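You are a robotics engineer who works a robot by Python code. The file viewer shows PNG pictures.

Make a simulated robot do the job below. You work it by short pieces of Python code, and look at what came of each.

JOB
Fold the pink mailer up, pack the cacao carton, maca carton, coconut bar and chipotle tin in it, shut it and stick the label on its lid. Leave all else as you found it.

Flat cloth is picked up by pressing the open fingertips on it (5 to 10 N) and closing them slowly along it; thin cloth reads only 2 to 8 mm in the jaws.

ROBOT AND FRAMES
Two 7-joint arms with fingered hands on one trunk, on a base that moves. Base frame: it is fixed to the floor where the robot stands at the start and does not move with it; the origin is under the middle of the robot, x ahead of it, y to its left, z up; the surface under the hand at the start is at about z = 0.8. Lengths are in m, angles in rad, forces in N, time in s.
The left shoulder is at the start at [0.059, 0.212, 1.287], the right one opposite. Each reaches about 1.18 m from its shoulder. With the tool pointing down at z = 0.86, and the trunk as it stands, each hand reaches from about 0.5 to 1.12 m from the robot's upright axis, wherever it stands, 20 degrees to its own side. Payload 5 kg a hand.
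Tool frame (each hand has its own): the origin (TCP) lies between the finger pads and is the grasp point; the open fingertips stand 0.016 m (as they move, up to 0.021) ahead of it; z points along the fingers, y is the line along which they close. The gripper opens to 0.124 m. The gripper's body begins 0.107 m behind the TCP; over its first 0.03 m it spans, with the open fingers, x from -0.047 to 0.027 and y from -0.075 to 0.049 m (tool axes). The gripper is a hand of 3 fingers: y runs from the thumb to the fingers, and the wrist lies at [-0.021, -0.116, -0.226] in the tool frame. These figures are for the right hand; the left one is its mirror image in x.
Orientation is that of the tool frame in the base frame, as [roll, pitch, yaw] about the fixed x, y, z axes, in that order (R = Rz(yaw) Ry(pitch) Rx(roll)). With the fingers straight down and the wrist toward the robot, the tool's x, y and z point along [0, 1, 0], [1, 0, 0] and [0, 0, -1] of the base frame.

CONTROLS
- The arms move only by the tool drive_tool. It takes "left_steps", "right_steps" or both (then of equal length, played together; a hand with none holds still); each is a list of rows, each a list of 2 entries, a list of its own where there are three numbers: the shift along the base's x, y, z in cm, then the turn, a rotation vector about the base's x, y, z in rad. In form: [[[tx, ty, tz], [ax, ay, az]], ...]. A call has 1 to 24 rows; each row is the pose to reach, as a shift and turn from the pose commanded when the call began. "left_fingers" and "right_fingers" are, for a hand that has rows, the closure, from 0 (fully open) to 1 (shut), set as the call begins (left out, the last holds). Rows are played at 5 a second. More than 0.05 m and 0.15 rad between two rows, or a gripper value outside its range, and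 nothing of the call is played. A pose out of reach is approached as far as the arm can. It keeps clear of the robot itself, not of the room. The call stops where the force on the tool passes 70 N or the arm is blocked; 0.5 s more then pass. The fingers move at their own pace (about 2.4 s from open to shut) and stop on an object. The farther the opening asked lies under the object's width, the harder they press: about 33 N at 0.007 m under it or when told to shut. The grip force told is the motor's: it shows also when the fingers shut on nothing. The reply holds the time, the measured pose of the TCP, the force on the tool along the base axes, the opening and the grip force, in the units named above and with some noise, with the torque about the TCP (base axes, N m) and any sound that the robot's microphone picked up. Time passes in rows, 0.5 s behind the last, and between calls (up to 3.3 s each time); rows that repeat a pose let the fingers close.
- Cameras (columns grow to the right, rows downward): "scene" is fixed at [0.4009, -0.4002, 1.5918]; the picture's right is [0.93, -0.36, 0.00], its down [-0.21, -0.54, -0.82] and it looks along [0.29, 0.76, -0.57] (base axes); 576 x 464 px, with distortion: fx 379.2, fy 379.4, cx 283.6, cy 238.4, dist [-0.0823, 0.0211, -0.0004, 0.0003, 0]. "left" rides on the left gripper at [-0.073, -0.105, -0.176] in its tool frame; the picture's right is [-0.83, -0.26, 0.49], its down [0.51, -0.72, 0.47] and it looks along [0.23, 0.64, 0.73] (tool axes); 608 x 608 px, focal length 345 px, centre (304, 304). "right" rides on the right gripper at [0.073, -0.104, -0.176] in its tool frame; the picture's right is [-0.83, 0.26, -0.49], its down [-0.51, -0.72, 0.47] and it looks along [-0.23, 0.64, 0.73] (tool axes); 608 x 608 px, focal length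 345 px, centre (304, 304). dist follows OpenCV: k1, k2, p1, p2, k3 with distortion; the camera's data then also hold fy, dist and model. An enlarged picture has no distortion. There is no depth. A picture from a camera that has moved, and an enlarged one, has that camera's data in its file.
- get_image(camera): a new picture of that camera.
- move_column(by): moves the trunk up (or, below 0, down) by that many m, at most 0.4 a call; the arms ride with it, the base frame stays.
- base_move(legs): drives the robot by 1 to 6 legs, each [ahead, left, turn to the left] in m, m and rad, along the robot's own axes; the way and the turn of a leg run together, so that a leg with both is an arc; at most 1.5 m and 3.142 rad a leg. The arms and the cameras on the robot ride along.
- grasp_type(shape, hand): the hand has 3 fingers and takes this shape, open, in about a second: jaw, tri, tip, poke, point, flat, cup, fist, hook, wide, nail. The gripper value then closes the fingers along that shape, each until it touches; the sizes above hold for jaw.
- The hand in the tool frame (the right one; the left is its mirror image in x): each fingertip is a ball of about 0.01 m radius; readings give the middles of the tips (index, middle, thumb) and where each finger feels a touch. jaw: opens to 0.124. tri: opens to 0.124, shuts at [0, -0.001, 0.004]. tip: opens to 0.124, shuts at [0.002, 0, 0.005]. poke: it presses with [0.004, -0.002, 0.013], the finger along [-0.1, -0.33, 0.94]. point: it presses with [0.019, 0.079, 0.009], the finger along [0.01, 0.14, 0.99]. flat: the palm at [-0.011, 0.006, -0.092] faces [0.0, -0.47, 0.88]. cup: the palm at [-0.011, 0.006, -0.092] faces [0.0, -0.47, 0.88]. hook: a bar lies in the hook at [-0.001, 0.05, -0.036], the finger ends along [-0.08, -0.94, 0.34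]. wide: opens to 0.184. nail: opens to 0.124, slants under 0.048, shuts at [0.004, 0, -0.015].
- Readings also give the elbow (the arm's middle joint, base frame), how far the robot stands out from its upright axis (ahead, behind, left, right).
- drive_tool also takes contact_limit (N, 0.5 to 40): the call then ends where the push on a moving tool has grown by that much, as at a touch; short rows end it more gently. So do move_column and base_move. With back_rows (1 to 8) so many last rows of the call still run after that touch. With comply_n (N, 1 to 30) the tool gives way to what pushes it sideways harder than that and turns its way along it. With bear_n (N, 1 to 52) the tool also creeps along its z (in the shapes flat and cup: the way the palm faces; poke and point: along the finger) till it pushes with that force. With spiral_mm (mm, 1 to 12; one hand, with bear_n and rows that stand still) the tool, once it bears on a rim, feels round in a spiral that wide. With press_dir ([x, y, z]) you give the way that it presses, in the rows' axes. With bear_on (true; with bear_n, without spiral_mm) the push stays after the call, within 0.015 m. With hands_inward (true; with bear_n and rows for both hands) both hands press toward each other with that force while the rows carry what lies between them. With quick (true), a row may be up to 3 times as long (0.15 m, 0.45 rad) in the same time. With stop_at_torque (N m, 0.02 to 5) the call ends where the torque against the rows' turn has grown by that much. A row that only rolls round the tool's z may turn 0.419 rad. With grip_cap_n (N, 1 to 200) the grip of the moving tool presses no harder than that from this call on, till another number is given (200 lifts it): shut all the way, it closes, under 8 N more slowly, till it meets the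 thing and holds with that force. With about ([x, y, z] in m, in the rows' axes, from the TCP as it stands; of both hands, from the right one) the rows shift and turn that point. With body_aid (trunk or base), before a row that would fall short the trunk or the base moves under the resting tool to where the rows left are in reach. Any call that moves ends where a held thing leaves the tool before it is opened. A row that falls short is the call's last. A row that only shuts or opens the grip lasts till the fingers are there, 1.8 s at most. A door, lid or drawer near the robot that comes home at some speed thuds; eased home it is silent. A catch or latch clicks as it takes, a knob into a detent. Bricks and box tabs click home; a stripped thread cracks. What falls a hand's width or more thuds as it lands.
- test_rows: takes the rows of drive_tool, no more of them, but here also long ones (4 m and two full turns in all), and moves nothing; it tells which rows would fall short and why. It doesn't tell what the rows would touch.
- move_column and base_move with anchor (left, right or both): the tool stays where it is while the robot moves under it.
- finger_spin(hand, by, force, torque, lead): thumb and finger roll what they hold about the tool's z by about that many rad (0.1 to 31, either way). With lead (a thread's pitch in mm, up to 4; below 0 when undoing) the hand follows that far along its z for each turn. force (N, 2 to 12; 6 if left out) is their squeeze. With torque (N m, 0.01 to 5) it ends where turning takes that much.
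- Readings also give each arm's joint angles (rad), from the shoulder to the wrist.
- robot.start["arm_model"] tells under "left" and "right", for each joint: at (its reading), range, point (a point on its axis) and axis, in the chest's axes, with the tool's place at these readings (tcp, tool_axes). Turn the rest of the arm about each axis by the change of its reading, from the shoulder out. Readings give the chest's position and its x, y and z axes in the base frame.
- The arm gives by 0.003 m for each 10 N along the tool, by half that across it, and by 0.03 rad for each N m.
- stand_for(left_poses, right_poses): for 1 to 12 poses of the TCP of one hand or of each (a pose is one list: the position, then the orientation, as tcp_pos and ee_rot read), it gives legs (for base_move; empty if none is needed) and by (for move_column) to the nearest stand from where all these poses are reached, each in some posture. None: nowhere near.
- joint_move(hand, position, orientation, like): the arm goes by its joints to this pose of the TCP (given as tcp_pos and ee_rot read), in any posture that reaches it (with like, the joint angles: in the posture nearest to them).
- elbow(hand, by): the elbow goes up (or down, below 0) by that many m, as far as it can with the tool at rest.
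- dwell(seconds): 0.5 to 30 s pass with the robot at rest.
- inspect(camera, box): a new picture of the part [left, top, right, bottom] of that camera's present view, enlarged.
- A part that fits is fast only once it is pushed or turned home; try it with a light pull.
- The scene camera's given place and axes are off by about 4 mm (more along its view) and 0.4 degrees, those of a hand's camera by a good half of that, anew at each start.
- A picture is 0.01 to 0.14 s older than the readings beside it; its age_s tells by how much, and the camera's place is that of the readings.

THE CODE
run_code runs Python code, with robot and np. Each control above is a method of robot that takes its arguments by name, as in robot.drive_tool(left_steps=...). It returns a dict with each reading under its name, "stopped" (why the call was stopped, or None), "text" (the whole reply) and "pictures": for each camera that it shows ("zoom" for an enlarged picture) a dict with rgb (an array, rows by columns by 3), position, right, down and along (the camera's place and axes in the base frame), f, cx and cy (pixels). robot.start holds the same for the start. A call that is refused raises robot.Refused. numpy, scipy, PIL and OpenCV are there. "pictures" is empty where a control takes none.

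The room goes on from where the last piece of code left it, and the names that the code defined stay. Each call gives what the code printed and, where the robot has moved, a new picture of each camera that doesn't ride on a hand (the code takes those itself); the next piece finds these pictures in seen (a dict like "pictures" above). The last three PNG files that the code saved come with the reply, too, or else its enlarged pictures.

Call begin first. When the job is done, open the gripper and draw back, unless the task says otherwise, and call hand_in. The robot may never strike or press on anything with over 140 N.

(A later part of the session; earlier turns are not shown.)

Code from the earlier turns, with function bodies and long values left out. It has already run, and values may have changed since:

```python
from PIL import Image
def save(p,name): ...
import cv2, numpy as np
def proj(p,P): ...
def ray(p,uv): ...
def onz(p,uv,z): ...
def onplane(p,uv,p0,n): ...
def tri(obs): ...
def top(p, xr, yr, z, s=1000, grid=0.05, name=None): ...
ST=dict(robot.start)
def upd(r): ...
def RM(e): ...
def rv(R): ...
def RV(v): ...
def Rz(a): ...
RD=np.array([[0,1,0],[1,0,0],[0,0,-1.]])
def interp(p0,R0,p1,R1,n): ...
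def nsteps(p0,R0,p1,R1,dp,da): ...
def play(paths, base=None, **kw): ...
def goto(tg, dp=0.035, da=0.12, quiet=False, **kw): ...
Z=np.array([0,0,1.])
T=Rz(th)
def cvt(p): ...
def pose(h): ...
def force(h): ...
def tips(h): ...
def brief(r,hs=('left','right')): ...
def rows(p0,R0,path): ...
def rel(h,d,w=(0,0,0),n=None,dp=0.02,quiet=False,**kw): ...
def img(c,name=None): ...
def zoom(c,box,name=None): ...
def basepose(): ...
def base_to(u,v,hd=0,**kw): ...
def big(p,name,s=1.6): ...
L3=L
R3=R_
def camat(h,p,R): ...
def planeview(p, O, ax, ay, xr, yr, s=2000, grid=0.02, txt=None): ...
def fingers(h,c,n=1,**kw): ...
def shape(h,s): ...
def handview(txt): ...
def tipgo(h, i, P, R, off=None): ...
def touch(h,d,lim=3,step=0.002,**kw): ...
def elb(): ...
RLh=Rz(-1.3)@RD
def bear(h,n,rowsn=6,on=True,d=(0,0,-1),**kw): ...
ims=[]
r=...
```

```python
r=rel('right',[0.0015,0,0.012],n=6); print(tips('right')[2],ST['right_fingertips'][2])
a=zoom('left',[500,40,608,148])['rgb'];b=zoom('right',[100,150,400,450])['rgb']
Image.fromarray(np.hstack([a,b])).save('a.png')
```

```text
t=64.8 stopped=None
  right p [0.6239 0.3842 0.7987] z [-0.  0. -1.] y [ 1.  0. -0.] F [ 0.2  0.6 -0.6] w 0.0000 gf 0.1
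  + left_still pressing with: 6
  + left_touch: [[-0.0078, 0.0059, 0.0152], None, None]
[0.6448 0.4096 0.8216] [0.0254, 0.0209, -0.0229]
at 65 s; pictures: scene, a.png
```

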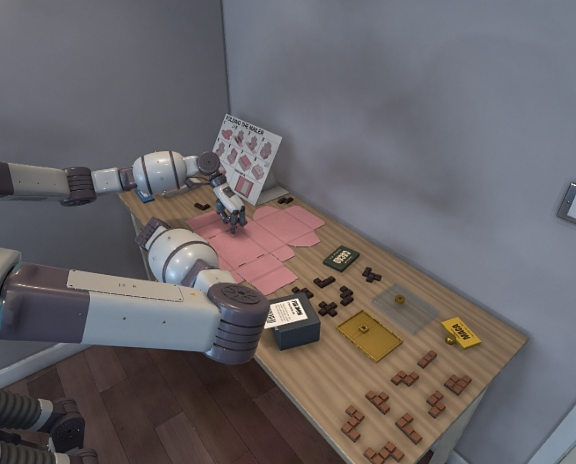

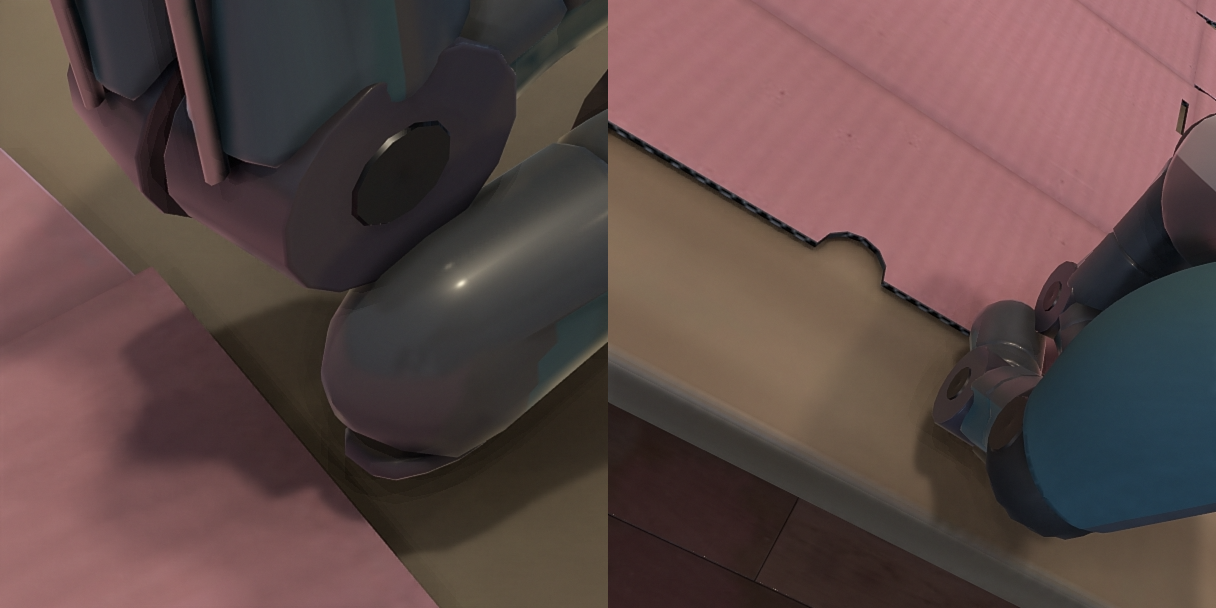

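```python
r=goto({'right':([0.645,0.41,0.86],RD)})
shape('right','nail'); fingers('right',0.66,5); print(ST['right_fingertips'],ST['right_grip_width'])
Rn=RV([0,-0.04,0])@RD
r=goto({'right':(tipgo('right',2,[0.634,0.42,0.822],Rn),Rn)})
r=touch('right',[0,0,-0.016],lim=3); print(tips('right'),ST['right_fingertips'])
a=zoom('left',[490,40,608,158])['rgb'];b=zoom('right',[220,260,360,400])['rgb']
Image.fromarray(np.hstack([a,b])).save('a.png')
```

```text
t=66.4 stopped=None
  right p [0.6432 0.4122 0.857 ] z [-0.  0. -1.] y [ 1.  0. -0.] F [0.  0.8 0.7] w 0.0000 gf 0.2
  + left_still pressing with: 6
  + left_touch: [[-0.0082, 0.0057, 0.0158], None, None]
[[0.0043, 0.0311, -0.0138], [-0.0134, -0.0041, -0.057], [0.0029, -0.0323, -0.0164]] 0.0419
t=72.3 stopped=None
  right p [0.6699 0.4177 0.8084] z [ 0.04 -0.   -1.  ] y [ 1.   -0.    0.04] F [-0.4 -0.3  0.5] w 0.0419 gf 0.1
  + left_still pressing with: 6
  + left_touch: [[-0.0102, -0.0073, 0.0112], None, None]
t=74.4 stopped=stopped in row 8 (right hand): the force on the tool changed by as much as was asked; the commanded pose now lies on the row's line, as far along as the tool got
  right p [0.6666 0.4175 0.7976] z [ 0.04 -0.   -1.  ] y [ 1.   -0.    0.04] F [0.7 0.3 0.1] w 0.0419 gf 0.1
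  + left_still pressing with: 6
  + left_touch: [[-0.0107, -0.0065, 0.0103], None, None]
  + right_touch: [[0.0095, 0.0261, -0.0034], None, None]
  + stopped in row 8 (right hand): the force on the tool changed by as much as was asked; the commanded pose now lies on the row's line, as far along as the tool got
[[0.6971 0.4218 0.8127]
 [0.66   0.4042 0.8544]
 [0.6336 0.4205 0.8126]] [[0.0043, 0.0311, -0.0138], [-0.0134, -0.0041, -0.057], [0.0029, -0.0323, -0.0164]]
at 74 s; pictures: scene, a.png
```

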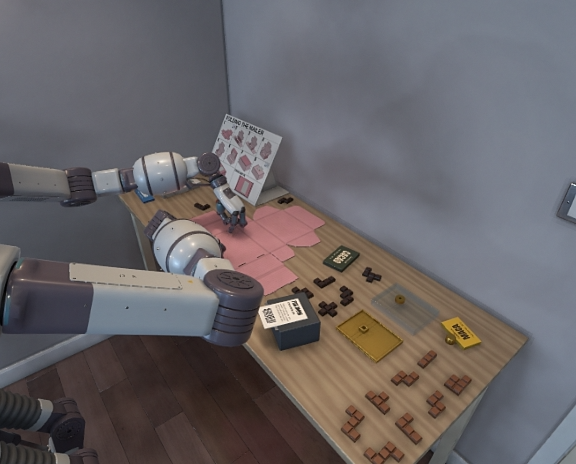

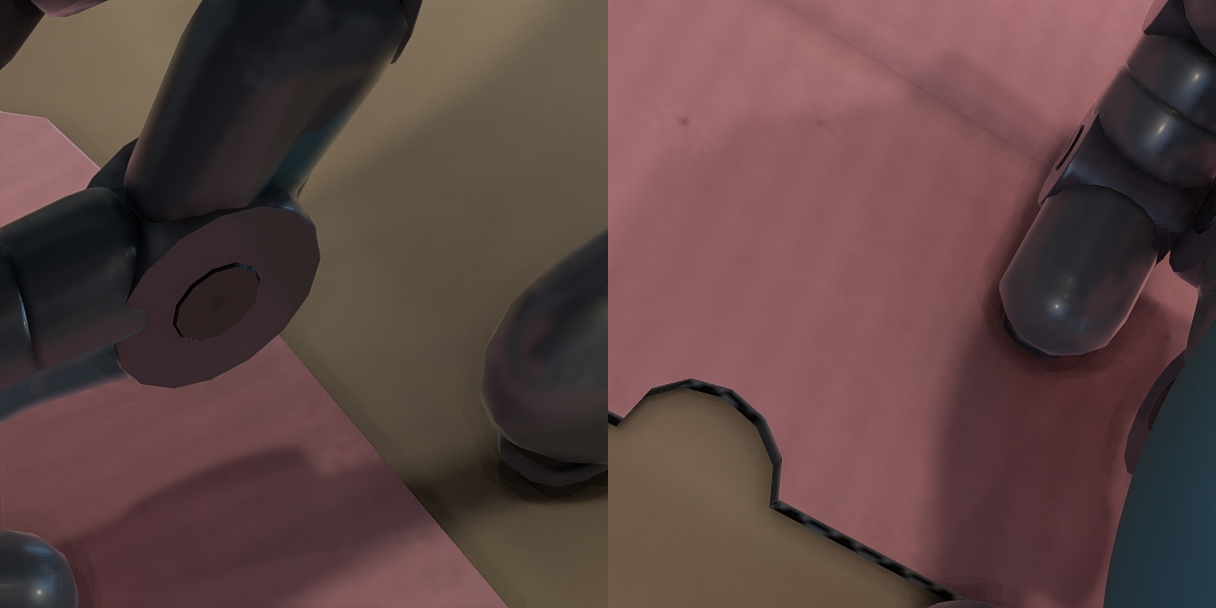

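```python
Rn=RV([0,-0.11,0])@RD
r=goto({'right':(tipgo('right',2,[0.634,0.42,0.817],Rn),Rn)})
r=touch('right',[0,0,-0.010],lim=3); print(tips('right'),ST['right_fingertips'])
r=rel('right',[0,0,-0.001],n=2); print(tips('right'),ST['right_fingertips'])
ims=[]
for i in range(6):
    r=rel('right',[0.003,0,0],n=3); print(tips('right')[2],ST['right_fingertips'][2])
    ims.append(zoom('left',[558,100,608,150])['rgb'][::2,::2])
    if force('right')[0]<-3.5: break
Image.fromarray(np.hstack(ims)).save('a.png')
```

```text
t=74.9 stopped=None
  right p [0.6695 0.4164 0.8057] z [ 0.11 -0.   -0.99] y [ 0.99 -0.    0.11] F [-0.6 -0.5  0.4] w 0.0419 gf 0.1
  + left_still pressing with: 6
  + left_touch: [[-0.0097, -0.0068, 0.011], None, None]
t=76.6 stopped=stopped in row 5 (right hand): the force on the tool changed by as much as was asked; the commanded pose now lies on the row's line, as far along as the tool got
  right p [0.67   0.4189 0.7974] z [ 0.11 -0.   -0.99] y [ 0.99 -0.    0.11] F [-0.6  0.3  2.2] w 0.0422 gf 0.1
  + left_still pressing with: 6
  + left_touch: [[-0.0101, -0.0072, 0.0104], None, None]
  + right_touch: [None, None, [0.0025, -0.033, -0.0061]]
  + stopped in row 5 (right hand): the force on the tool changed by as much as was asked; the commanded pose now lies on the row's line, as far along as the tool got
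[[0.6994 0.4232 0.8144]
 [0.6598 0.4058 0.8537]
 [0.6362 0.4223 0.8106]] [[0.0043, 0.0311, -0.0138], [-0.0134, -0.0041, -0.057], [0.0032, -0.0322, -0.0167]]
t=77.4 stopped=None
  right p [0.6682 0.4174 0.7981] z [ 0.1  -0.   -0.99] y [ 0.99 -0.    0.1 ] F [0.2 0.9 1.9] w 0.0423 gf 0.1
  + left_still pressing with: 6
  + left_touch: [[-0.0094, -0.0062, 0.011], None, None]
  + right_touch: [None, None, [0.0029, -0.0328, -0.0054]]
[[0.6977 0.4217 0.8151]
 [0.6582 0.4042 0.8544]
 [0.6345 0.4207 0.8113]] [[0.0043, 0.0311, -0.0138], [-0.0134, -0.0041, -0.057], [0.0032, -0.0322, -0.0167]]
t=78.3 stopped=None
  right p [0.6716 0.4186 0.7986] z [ 0.1  -0.   -0.99] y [ 0.99 -0.    0.1 ] F [-1.2 -1.1  3.8] w 0.0423 gf 0.1
  + left_still pressing with: 6
  + left_touch: [[-0.0101, -0.0071, 0.0112], None, None]
  + right_touch: [None, None, [0.0034, -0.0339, -0.0058]]
[0.6382 0.4212 0.8116] [0.0025, -0.0319, -0.0164]
t=79.2 stopped=None
  right p [0.6736 0.4171 0.7975] z [ 0.1  -0.   -0.99] y [ 0.99 -0.    0.1 ] F [-2.5  0.6  4.6] w 0.0421 gf 0.0
  + left_still pressing with: 6
  + left_touch: [[-0.0096, -0.0075, 0.0111], None, None]
  + right_touch: [None, None, [0.003, -0.033, -0.0052]]
[0.6402 0.4197 0.8105] [0.0025, -0.0319, -0.0164]
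t=80.1 stopped=None
  right p [0.6768 0.4175 0.7974] z [ 0.1  -0.   -0.99] y [ 0.99 -0.    0.1 ] F [-1.1 -1.2  2.4] w 0.0418 gf 0.1
  + left_still pressing with: 6
  + left_touch: [[-0.01, -0.0067, 0.0108], None, None]
  + right_touch: [None, None, [0.0014, -0.0313, -0.0063]]
[0.6434 0.4201 0.8104] [0.0025, -0.0319, -0.0164]
t=81.2 stopped=None
  right p [0.6792 0.4169 0.7981] z [ 0.1  -0.   -0.99] y [ 0.99 -0.    0.1 ] F [-5.4 -0.   5.2] w 0.0421 gf 0.0
  + left_still pressing with: 6
  + left_touch: [[-0.01, -0.0089, 0.011], None, None]
  + right_touch: [None, None, [0.0013, -0.0298, -0.0056]]
[0.6469 0.4195 0.8112] [0.0024, -0.0308, -0.0164]
at 81 s; pictures: scene, a.png
```

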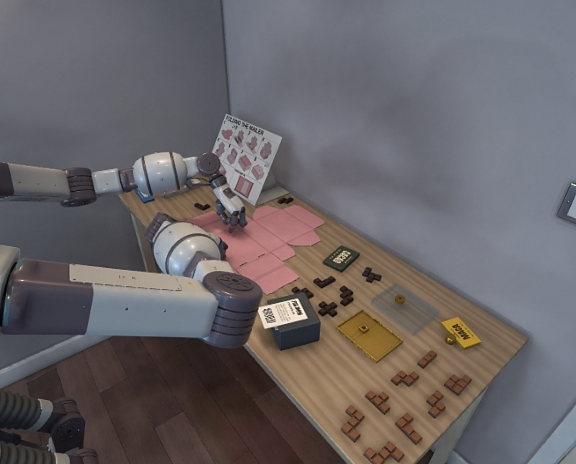

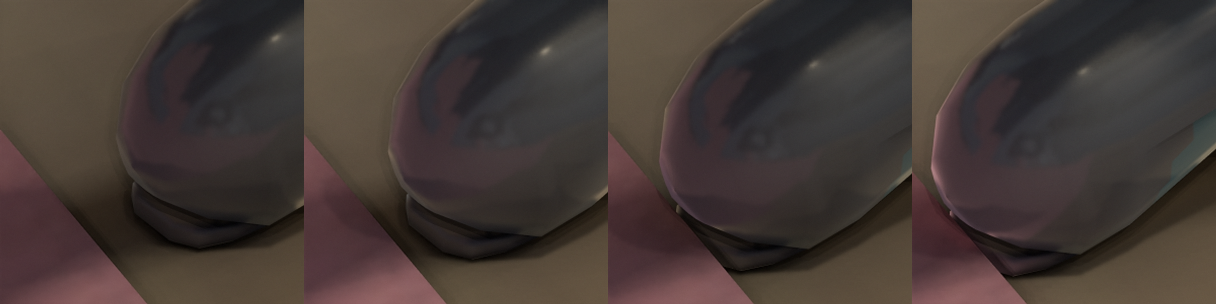

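```python
ims=[]
for i in range(2):
    r=rel('right',[0.0003,0,0.004],n=4); print(tips('right')[2],ST['right_fingertips'][2])
    ims.append(zoom('left',[548,90,608,150])['rgb'])
Image.fromarray(np.hstack(ims)).save('a.png')
zoom('right',[100,150,400,450],'b.png')
```

```text
t=82.5 stopped=None
  right p [0.68   0.4166 0.799 ] z [ 0.11 -0.   -0.99] y [ 0.99 -0.    0.11] F [-2.3 -0.6  0.1] w 0.0424 gf 0.0
  + left_still pressing with: 6
  + left_touch: [[-0.01, -0.0071, 0.0104], None, None]
  + right_touch: [None, None, [-0.0024, -0.0242, -0.0065]]
[0.6462 0.42   0.812 ] [0.0033, -0.0322, -0.0165]
t=83.7 stopped=None
  right p [0.681  0.4182 0.8026] z [ 0.11 -0.   -0.99] y [ 0.99 -0.    0.11] F [-0.5 -1.1  0.8] w 0.0424 gf 0.0
  + left_still pressing with: 6
  + left_touch: [[-0.0102, -0.0072, 0.0106], None, None]
[0.6472 0.4216 0.8155] [0.0033, -0.0322, -0.0165]
at 84 s; pictures: scene, a.png, b.png
```

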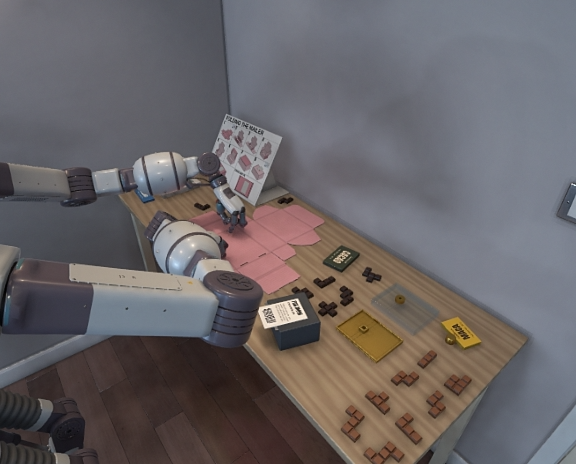

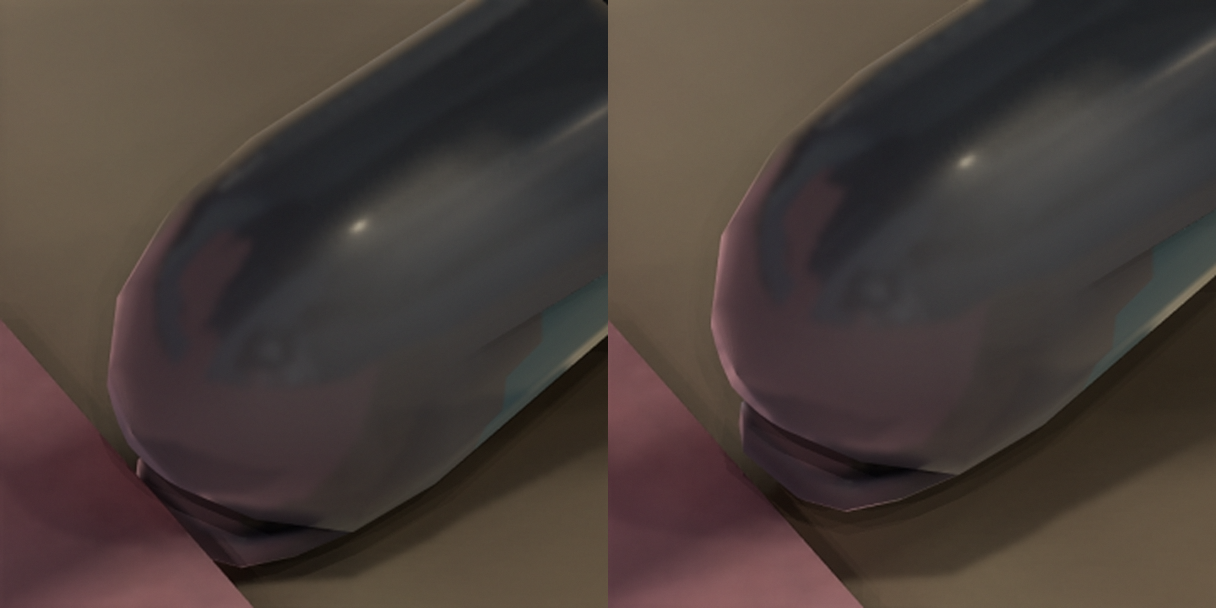

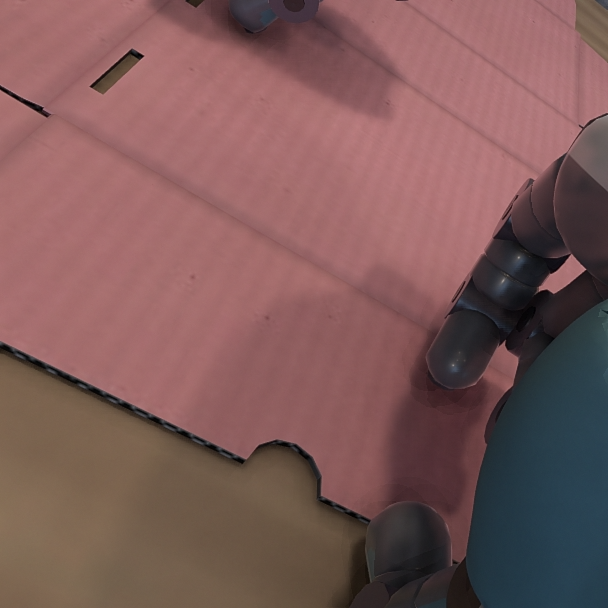

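```python
r=goto({'right':([0.66,0.38,0.92],RD)})
ZT=0.8005; TH=0.0016
G=dict(hd=0.0715,hw=0.108,hf=0.077,hb=0.078,we=0.105,ld=0.139,lw=0.097,tk=0.073,tw=0.092,so=0.078,ss=0.007,si=0.076)
BOX=dict(u=0.7975,v=0.459,psi=0.0,z=ZT+TH,F=0,B=0,FL=0,FR=0,BL=0,BR=0,Lid=0,DL=0,DR=0,Tk=0,SL=0,SR=0,SL1=0,SR1=0,SL2=0,SR2=0)
def frames(b):
    # each panel: origin, e_out (away from the hinge), e_h (along hinge), n (inner face normal)
    R=Rz(b['psi'])@RV(b.get('tilt',[0,0,0])); O=np.array([b['u'],b['v'],b['z']]); eu,ev,ez=R.T
    def child(O,o,hh,n,deg):
        a=np.radians(deg); return (O,o*np.cos(a)+n*np.sin(a),hh,n*np.cos(a)-o*np.sin(a))
    f={'base':(O,eu,ev,ez)}
    f['F']=child(O-eu*G['hd'],-eu,ev,ez,b['F']); f['B']=child(O+eu*G['hd'],eu,ev,ez,b['B'])
    for w in 'FB':
        o,e,hh,n=f[w]
        for s,sg in (('L',1),('R',-1)): f[w+s]=child(o+hh*sg*G['we'],hh*sg,e,n,b[w+s])
    o,e,hh,n=f['B']; f['Lid']=child(o+e*G['hb'],e,hh,n,b['Lid'])
    o,e,hh,n=f['Lid']; f['Tk']=child(o+e*G['ld'],e,hh,n,b['Tk'])
    for s,sg in (('L',1),('R',-1)):
        o,e,hh,n=f['Lid']; f['D'+s]=child(o+hh*sg*G['lw'],hh*sg,e,n,b['D'+s])
        f['S'+s]=child(O+ev*sg*G['hw'],ev*sg,eu,ez,b['S'+s])
        o,e,hh,n=f['S'+s]; f['S'+s+'1']=child(o+e*G['so'],e,hh,n,b['S'+s+'1'])
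        o,e,hh,n=f['S'+s+'1']; f['S'+s+'2']=child(o+e*G['ss'],e,hh,n,b['S'+s+'2'])
    return f
def outlines():
    g=G; ear=[(0,0.002),(0.067,0.002),(0.067,0.059),(0.043,0.072),(0,0.075)]
    dust=[(0,0.003),(0.012,0.005),(0.025,0.011),(0.040,0.023),(0.055,0.041),(0.069,0.062),(0.069,0.110),(0,0.133)]
    rect=lambda L,w:[(0,-w),(L,-w),(L,w),(0,w)]
    o={'base':[(-g['hd'],-g['hw']),(g['hd'],-g['hw']),(g['hd'],g['hw']),(-g['hd'],g['hw'])],
       'F':[(0,-g['we']),(g['hf'],-g['we']),(g['hf'],-0.011),(g['hf']-0.008,-0.008),(g['hf']-0.011,0),(g['hf']-0.008,0.008),(g['hf'],0.011),(g['hf'],g['we']),(0,g['we'])],
       'B':rect(g['hb'],g['we']),'Lid':rect(g['ld'],g['lw']),
       'Tk':[(0,-g['tw']),(g['tk']-0.018,-g['tw']),(g['tk']-0.005,-g['tw']+0.005),(g['tk'],-g['tw']+0.018),(g['tk'],g['tw']-0.018),(g['tk']-0.005,g['tw']-0.005),(g['tk']-0.018,g['tw']),(0,g['tw'])]}
    for k in ('FL','FR','BL','BR'): o[k]=ear
    for s in 'LR':
        o['D'+s]=dust; o['S'+s]=rect(g['so'],0.073); o['S'+s+'1']=rect(g['ss'],0.069); o['S'+s+'2']=[(0,-0.069),(g['si'],-0.066),(g['si'],0.066),(0,0.069)]
    return o
def pt(b,k,s,t,n=0):
    o,e,hh,nn=frames(b)[k]; return o+e*s+hh*t+nn*n
def polys(b):
    f=frames(b); out={}
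    for k,ol in outlines().items():
        o,e,hh,n=f[k]; out[k]=np.array([o+e*s+hh*t for s,t in ol])
    o,e,hh,n=f['base']
    for i,(a,s) in enumerate([(-0.038,1),(0.038,1),(-0.038,-1),(0.038,-1)]):
        out['slot%d'%i]=np.array([o+e*(a+da)+hh*s*db for da,db in [(-0.015,0.0995),(0.015,0.0995),(0.015,0.104),(-0.015,0.104)]])
    return out
def overlay(p,b=None,name=None,s=1.6,only=None,pts=None):
    b=b or BOX
    im=cv2.resize(p['rgb'],None,fx=s,fy=s,interpolation=cv2.INTER_CUBIC); ov=im.copy()
    for k,P in polys(b).items():
        if only and k not in only: continue
        Q=np.vstack([np.linspace(P[i],P[(i+1)%len(P)],8) for i in range(len(P))])
        ok=((Q-p['position'])@p['along'])>0.02
        uv=proj(p,Q)*s-0.5
        for i in range(len(Q)-1):
            if ok[i] and ok[i+1] and np.abs(uv[i:i+2]).max()<5000: cv2.line(ov,tuple(np.round(uv[i]*16).astype(int)),tuple(np.round(uv[i+1]*16).astype(int)),(0,255,0),1,cv2.LINE_AA,4)
    if pts is not None:
        for q in proj(p,pts)*s:
            if np.abs(q).max()<5000: cv2.circle(ov,tuple(np.round(q).astype(int)),4,(255,255,0),1)
    im=cv2.addWeighted(im,0.35,ov,0.65,0)
    if name: Image.fromarray(im).save(name)
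    return im
def both(name='a.png',s=1.3,b=None,ov=True):
    global PL,PR
    PL=img('left');PR=img('right')
    Image.fromarray(np.hstack([overlay(p,b,s=s,only=None if ov else ['none']) for p in (PL,PR)])).save(name)
Image.fromarray(np.hstack([overlay(p,s=1.3) for p in (L3,R3)])).save('b.png')
both()
```

```text
t=85.0 stopped=None
  right p [0.6592 0.377  0.9195] z [ 0.  0. -1.] y [ 1. -0.  0.] F [0.3 0.2 0.1] w 0.0427 gf 0.1
  + left_still pressing with: 6
  + left_touch: [[-0.0103, -0.0075, 0.0103], None, None]
at 85 s; pictures: scene, b.png, a.png
```

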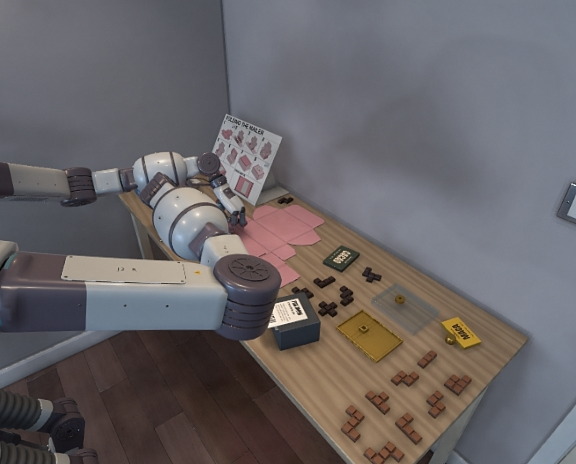

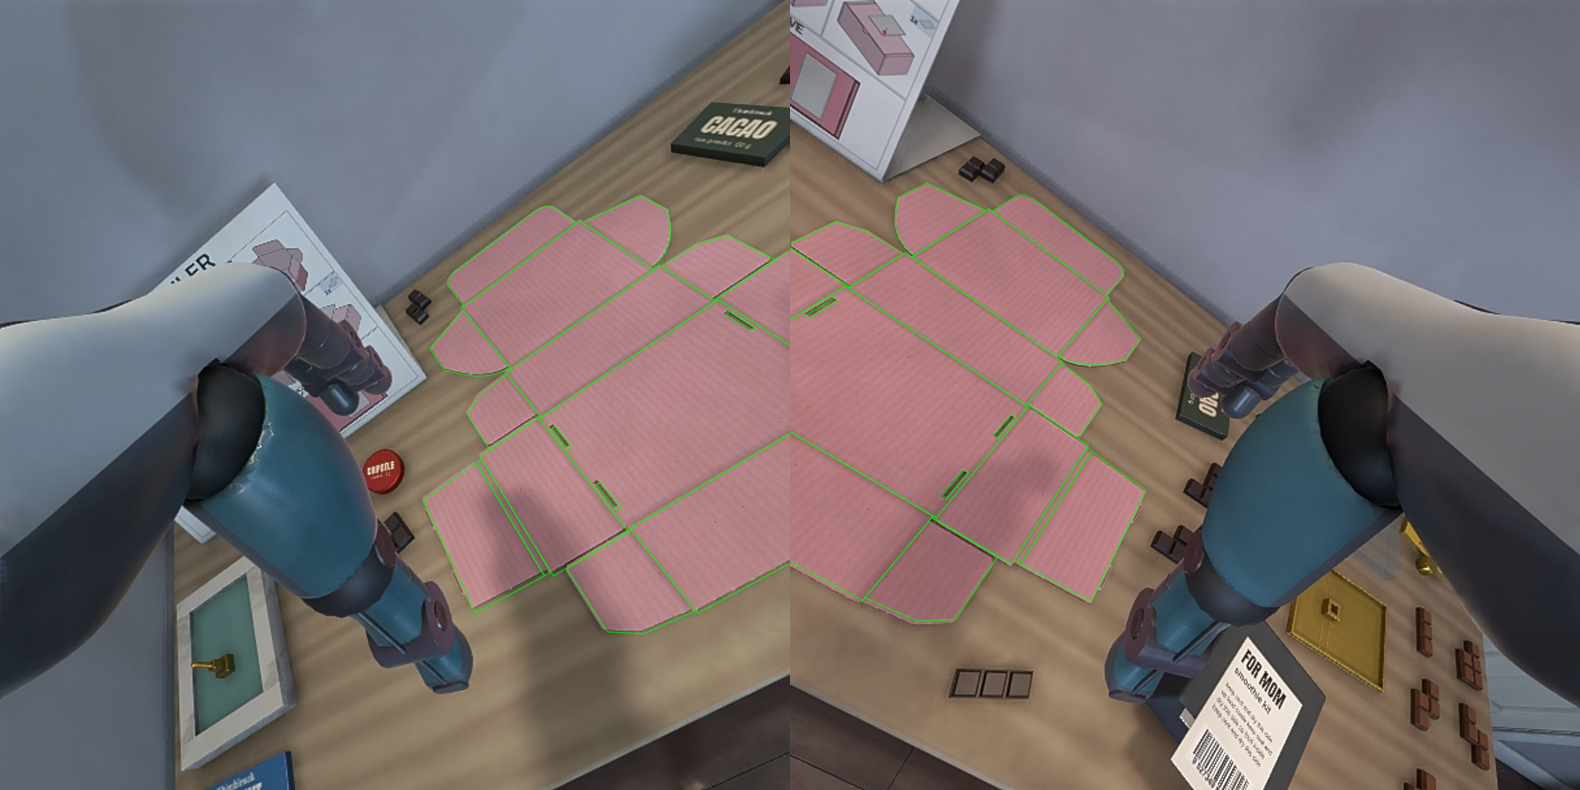

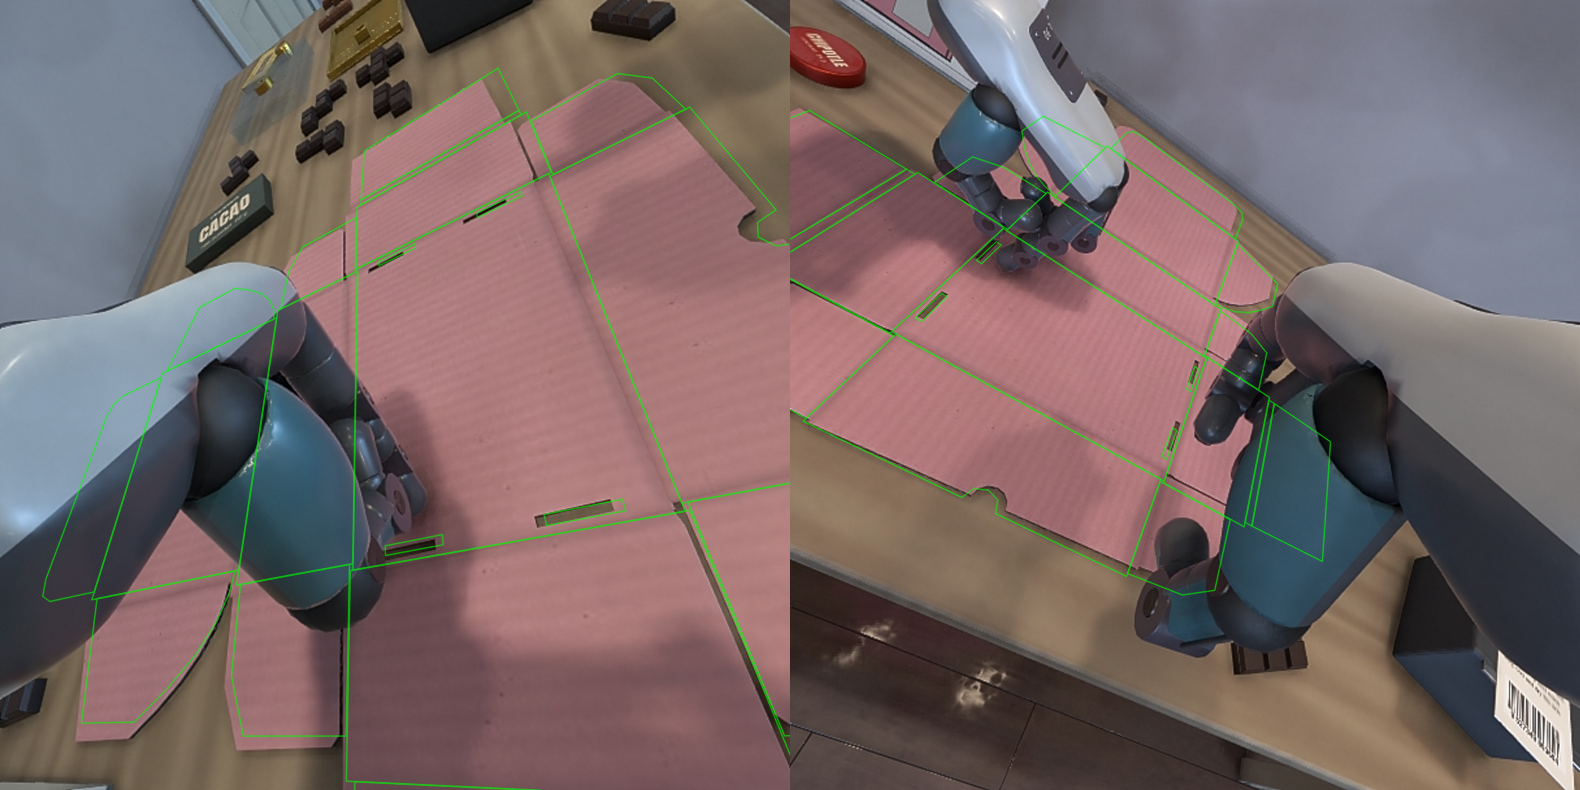

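```python
from scipy.optimize import minimize, least_squares
def masks(p):
    im=cv2.GaussianBlur(p['rgb'],(0,0),0.8).astype(np.float32); R,Gc,B=im[...,0],im[...,1],im[...,2]
    rg=(R-Gc)/(R+5); bg=(B-Gc)/(R+5)
    pink=(rg>0.17)&(rg<0.5)&(bg>-0.03)&(R>55)
    tab=(bg<-0.09)&(rg>0.03)&(rg<0.3)&(R>45)
    return pink,tab
def raster(p,b,only=None):
    H,W=p['rgb'].shape[:2]; m=np.zeros((H,W),np.uint8)
    for k,P in polys(b).items():
        if k.startswith('slot') or (only and k not in only): continue
        if (((P-p['position'])@p['along'])<0.02).any(): 
            # clip against the near plane
            d=(P-p['position'])@p['along']-0.02; Q=[]
            for i in range(len(P)):
                j=(i+1)%len(P)
                if d[i]>0: Q.append(P[i])
                if d[i]*d[j]<0: Q.append(P[i]+(P[j]-P[i])*d[i]/(d[i]-d[j]))
            if len(Q)<3: continue
            P=np.array(Q)
        cv2.fillPoly(m,[np.round((proj(p,P)-0.5)*16).astype(np.int32)],255,cv2.LINE_AA,4)
    return m.astype(np.float32)/255
SC=dict(u=0.002,v=0.002,psi=0.01,z=0.002)
def fit(pics,keys=('u','v','psi'),b=None,band=25,keep=True):
    b0=dict(b or BOX); W=[]
    for p in pics:
        pink,tab=masks(p); near=cv2.dilate((raster(p,b0)>0.5).astype(np.uint8),np.ones((2*band+1,2*band+1),np.uint8))>0
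        W.append(tab.astype(np.float32)-(pink&near).astype(np.float32))
    def mk(x):
        q=dict(b0)
        for k,v in zip(keys,x): q[k]=b0[k]+v*SC.get(k,3.0)
        return q
    cost=lambda x: sum(float((raster(p,mk(x))*w).sum()) for p,w in zip(pics,W))
    n=len(keys); x=np.zeros(n)
    for sc in (1.5,0.5):
        x=minimize(cost,x,method='Nelder-Mead',options=dict(initial_simplex=np.vstack([x,x+sc*np.eye(n)]),xatol=0.03,fatol=1,maxfev=120*n)).x
    q=mk(x); print('fit',{k:round(float(q[k]),4) for k in keys})
    if keep: BOX.update(q)
    return q
def show(name='a.png',s=1.3,b=None,pics=None):
    Image.fromarray(np.hstack([overlay(p,b,s=s) for p in (pics or (PL,PR))])).save(name)
r=rel('left',[0,0,0.06]); 
RLh=Rz(-np.pi/2)@RD
r=goto({'left':([0.835,0.50,0.90],RLh)}); shape('left','jaw'); fingers('left',0,2); elb()
PL=img('left');PR=img('right'); fit([PL],keep=False); fit([PR],keep=False); fit([PL,PR]); show()
```

```text
t=86.0 stopped=None
  left p [0.8395 0.5357 0.872 ] z [ 0.01  0.   -1.  ] y [ 0.27 -0.96 -0.  ] F [1.3 0.1 0.2] w 0.0000 gf 0.0
t=87.1 stopped=None
  left p [0.8354 0.5008 0.8977] z [ 0. -0. -1.] y [-0. -1.  0.] F [-0.4  0.3  0.3] w 0.0000 gf 0.2
elbows [0.437 0.748 1.076] [ 0.507 -0.088  1.145]
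fit {'u': 0.8046, 'v': 0.4585, 'psi': 0.0293}
fit {'u': 0.8017, 'v': 0.4602, 'psi': 0.029}
fit {'u': 0.8034, 'v': 0.4584, 'psi': 0.0316}
at 89 s; pictures: scene, a.png
```

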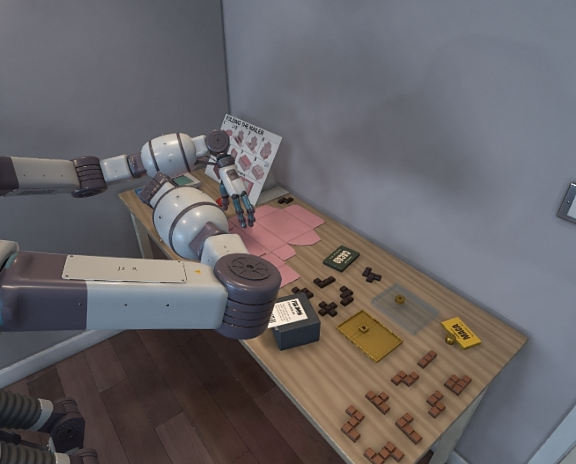

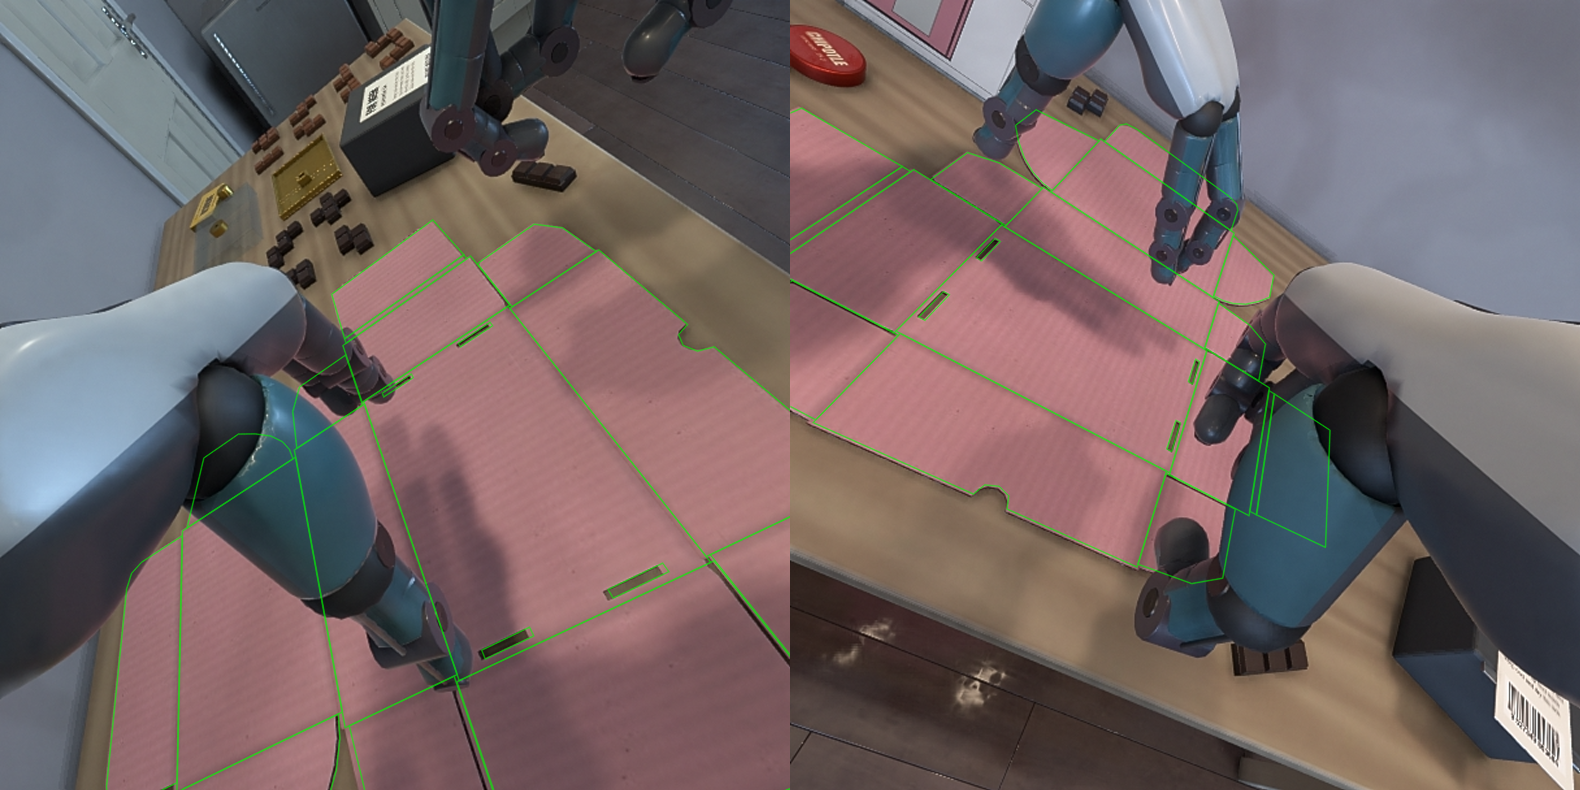

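```python
r=goto({'left':([0.845,0.47,0.83],RLh)})
r=touch('left',[0,0,-0.02],lim=4); r=bear('left',12); print(tips('left'))
r=goto({'right':([0.665,0.41,0.85],RD)})
ims=[]
for c in (0.45,0.52,0.57,0.62):
    fingers('right',c,3); print(c,ST['right_grip_width'],ST['right_fingertips'])
    p,R=pose('right'); z=img('left'); ims.append(planeview(z,p,-R[:,1],R[:,2],(-0.08,0.08),(-0.06,0.03),s=2500,txt=str(c)))
Image.fromarray(np.hstack(ims)).save('a.png')
```

```text
t=90.1 stopped=None
  left p [0.8459 0.4696 0.8323] z [-0.01  0.   -1.  ] y [ 0.01 -1.   -0.  ] F [-0.5 -0.5  0. ] w 0.1183 gf 0.0
t=92.5 stopped=stopped in row 10 (left hand): the force on the tool changed by as much as was asked; the commanded pose now lies on the row's line, as far along as the tool got
  left p [0.8438 0.4675 0.8199] z [-0.   -0.01 -1.  ] y [ 0.01 -1.    0.01] F [-0.2  1.2 -0.2] w 0.1174 gf 0.2
  + stopped in row 10 (left hand): the force on the tool changed by as much as was asked; the commanded pose now lies on the row's line, as far along as the tool got
t=94.3 stopped=None
  left p [0.8424 0.4692 0.817 ] z [ 0.   -0.02 -1.  ] y [ 0.01 -1.    0.02] F [ 0.8  2.8 10.6] w 0.1173 gf 0.0
  + left_mean force: [-0.46, 1.56, 9.6]
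  + left_still pressing with: 12
  + left_touch: [None, [0.0118, 0.0747, 0.0153], [-0.0001, -0.0734, 0.0115]]
  + right_mean force: [-0.05, 0.05, 0.11]
[[0.8352 0.3995 0.814 ]
 [0.859  0.3975 0.8142]
 [0.842  0.5419 0.814 ]]
t=96.3 stopped=None
  right p [0.6631 0.411  0.8505] z [ 0.  0. -1.] y [ 1. -0.  0.] F [-0.2 -0.3  0. ] w 0.0427 gf 0.2
  + left_still pressing with: 12
  + left_touch: [None, [0.0112, 0.0747, 0.0163], [0.0001, -0.0727, 0.0119]]
0.45 0.0666 [[0.0002, 0.0437, 0.0002], [-0.0134, -0.0041, -0.057], [-0.0005, -0.044, 0.0005]]
0.52 0.0598 [[0.0006, 0.0381, -0.0045], [-0.0132, -0.0047, -0.0573], [0.0009, -0.0388, -0.0064]]
0.57 0.0525 [[0.0023, 0.0358, -0.0101], [-0.0129, -0.0038, -0.0576], [0.0011, -0.0382, -0.0119]]
0.62 0.0465 [[0.0028, 0.0339, -0.0149], [-0.0129, -0.0038, -0.0576], [0.0033, -0.0343, -0.016]]
at 104 s; pictures: scene, a.png
```

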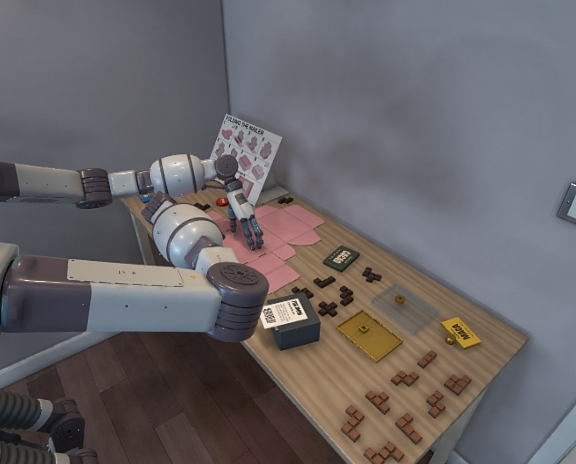

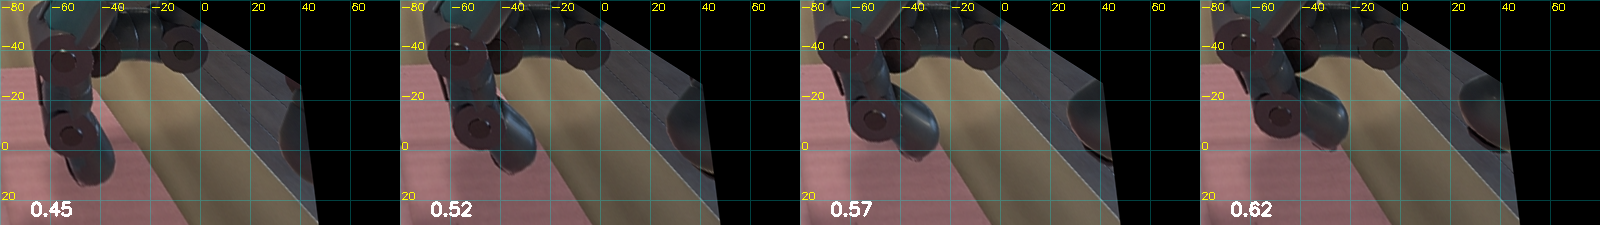

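```python
fingers('right',0.53,3); print(ST['right_fingertips'])
Rn=Rz(BOX['psi'])@RV([0,-0.13,0])@RD
E=pt(BOX,'F',G['hf'],-0.04); print(E)
r=goto({'right':(tipgo('right',2,[E[0]-0.012,E[1],0.820],Rn),Rn)})
r=touch('right',[0,0,-0.012],lim=3); print(tips('right'),ST['right_fingertips'])
r=rel('right',[0,0,-0.001],n=2); print(tips('right')[2])
def push_rows(h,steps,n,d,**kw):
    r=upd(robot.drive_tool(**{h+'_steps':[[[float(x) for x in T@np.array(s)*100],[0,0,0]] for s in steps]},bear_n=n,press_dir=[float(x) for x in T@np.array(d,float)],**kw)); brief(r,(h,)); return r
for i in range(5):
    r=rel('right',[0.003,0,0],n=3,quiet=True); print(tips('right')[2],force('right'),r.get('right_touch'))
    if force('right')[0]<-3.5: break
zoom('right',[150,300,400,550],'a.png')
```

```text
[[0.0008, 0.0388, -0.0063], [-0.0129, -0.0038, -0.0576], [0.0016, -0.0394, -0.0078]]
[0.6562 0.4138 0.8021]
t=107.2 stopped=None
  right p [0.6848 0.4143 0.8197] z [ 0.13  0.   -0.99] y [0.99 0.03 0.13] F [-0.2 -0.   0.3] w 0.0583 gf 0.1
  + left_still pressing with: 12
  + left_touch: [None, [0.0116, 0.0748, 0.0161], None]
t=109.1 stopped=stopped in row 6 (right hand): the force on the tool changed by as much as was asked; the commanded pose now lies on the row's line, as far along as the tool got
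  right p [0.6856 0.4138 0.8114] z [ 0.13  0.   -0.99] y [0.99 0.03 0.13] F [-1.2  0.1  1.4] w 0.0582 gf 0.1
  + left_still pressing with: 12
  + left_touch: [None, [0.0121, 0.0756, 0.0163], [0.0004, -0.0721, 0.0124]]
  + right_touch: [None, None, [-0.0046, -0.0372, 0.0068]]
  + stopped in row 6 (right hand): the force on the tool changed by as much as was asked; the commanded pose now lies on the row's line, as far along as the tool got
[[0.7233 0.4158 0.8226]
 [0.675  0.4006 0.868 ]
 [0.6455 0.4142 0.8141]] [[0.0008, 0.0388, -0.0063], [-0.0129, -0.0038, -0.0576], [0.0016, -0.0394, -0.0078]]
t=110.2 stopped=None
  right p [0.6862 0.4115 0.8114] z [ 0.13  0.   -0.99] y [0.99 0.03 0.13] F [-0.1  0.8  2.9] w 0.0583 gf 0.2
  + left_still pressing with: 12
  + left_touch: [None, [0.0121, 0.0752, 0.0162], [0.0004, -0.072, 0.0121]]
  + right_touch: [None, None, [-0.0031, -0.0372, 0.0049]]
[0.6447 0.4129 0.8146]
[0.6466 0.4125 0.8133] [-1.7506  0.4306  5.3   ] [None, None, [-0.0035, -0.0376, 0.0061]]
[0.6511 0.4117 0.8137] [-1.0946 -0.5019  3.    ] [None, None, [-0.0033, -0.0367, 0.0053]]
[0.6515 0.4115 0.8145] [-2.97   -0.1377  4.4   ] [None, None, [-0.0025, -0.0371, 0.0049]]
[0.6543 0.4125 0.8133] [-6.8141 -0.7401  4.    ] [None, None, [-0.003, -0.0391, 0.0057]]
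at 115 s; pictures: scene, a.png
```

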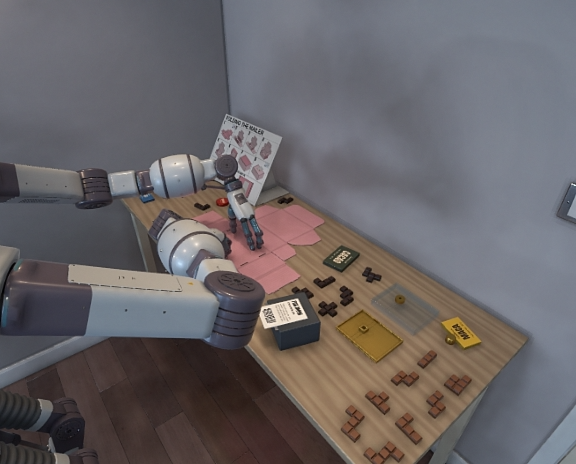

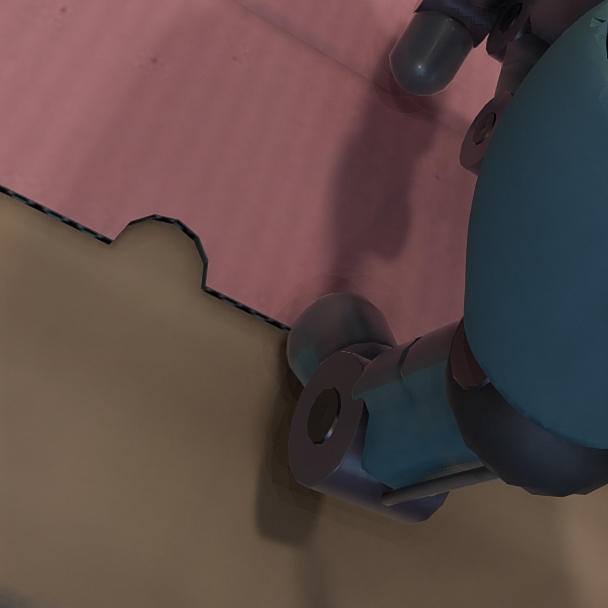

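```python
r=push_rows('right',[[0,0,0.0012*(i+1)] for i in range(7)],5,[1,0,0]); print(tips('right')[2])
zoom('right',[100,250,400,550],'a.png'); img('left','b.png')
```

```text
t=119.1 stopped=None
  right p [0.6957 0.4134 0.817 ] z [ 0.13  0.   -0.99] y [0.99 0.03 0.13] F [-7.5 -0.4  0.2] w 0.0585 gf 0.0
  + left_still pressing with: 12
  + left_touch: [None, [0.0118, 0.0749, 0.0153], [-0.0049, -0.0753, 0.012]]
  + right_touch: [None, None, [-0.0038, -0.0372, 0.0049]]
[0.655  0.413  0.8201]
at 120 s; pictures: scene, a.png, b.png
```

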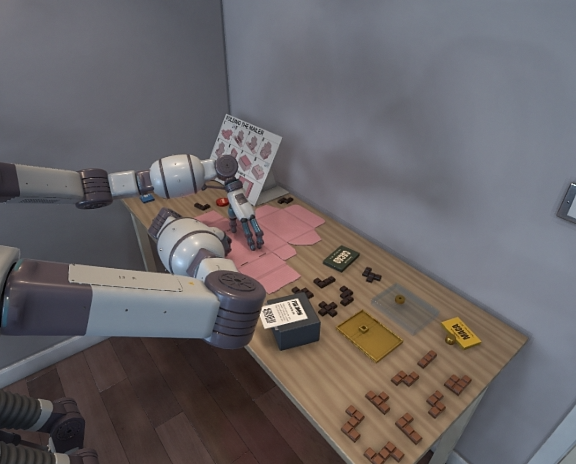

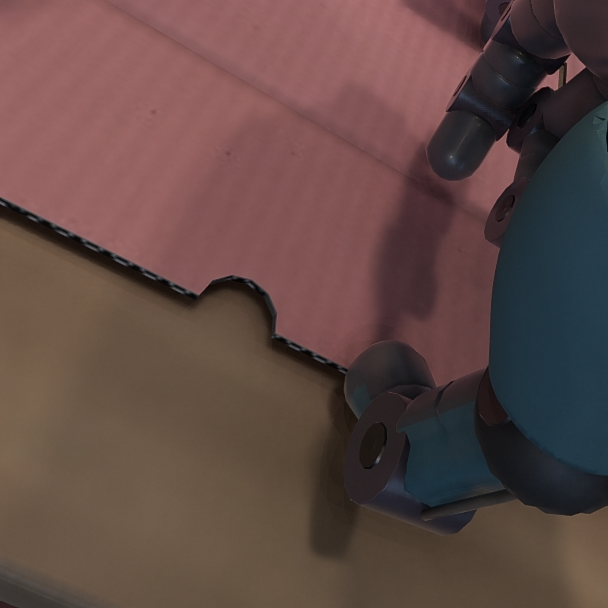

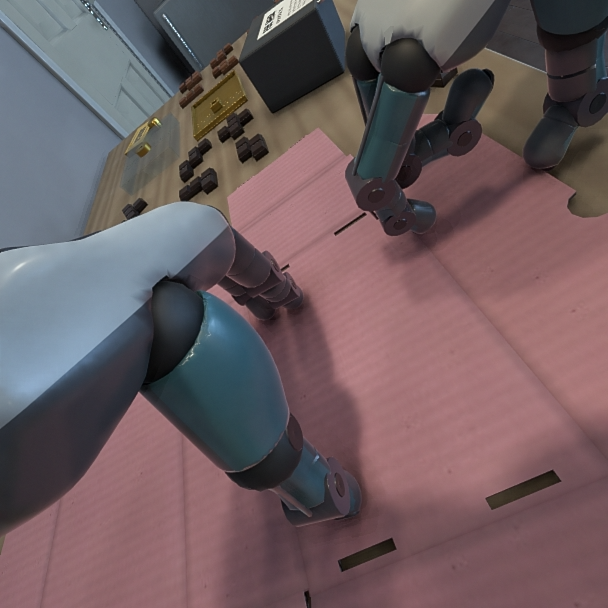

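```python
def arc_bear(h,eo,Rr,a0,a1,n=4,step=12,dd=0.003):
    # eo: outward horizontal unit vector of the flap; the edge goes from angle a0 to a1 (deg) on radius Rr
    eo=np.array(eo,float); E=lambda a: Rr*(eo*np.cos(np.radians(a))+Z*np.sin(np.radians(a)))
    a=a0
    while a<a1-1e-6:
        b=min(a1,a+step); k=max(2,int(np.ceil(Rr*np.radians(b-a)/dd)))
        st=[E(x)-E(a) for x in np.linspace(a,b,k+1)[1:]]
        d=-E((a+b)/2)/Rr
        r=upd(robot.drive_tool(**{h+'_steps':[[[float(x) for x in T@s*100],[0,0,0]] for s in st]},bear_n=n,press_dir=[float(x) for x in T@d]))
        print(round(b,1),tips(h)[[0,2]].round(4).tolist(),force(h).round(1),r.get(h+'_touch'),r['stopped'])
        if r['stopped'] or not r.get(h+'_touch'): break
        a=b
    return r
eo=Rz(BOX['psi'])@np.array([-1.,0,0])
r=arc_bear('right',eo,0.077,5,55,n=4)
both()
```

```text
17 [[0.74, 0.4145, 0.843], [0.6631, 0.4122, 0.8346]] [-0.6  0.4  0.7] None None
at 125 s; pictures: scene, a.png
```

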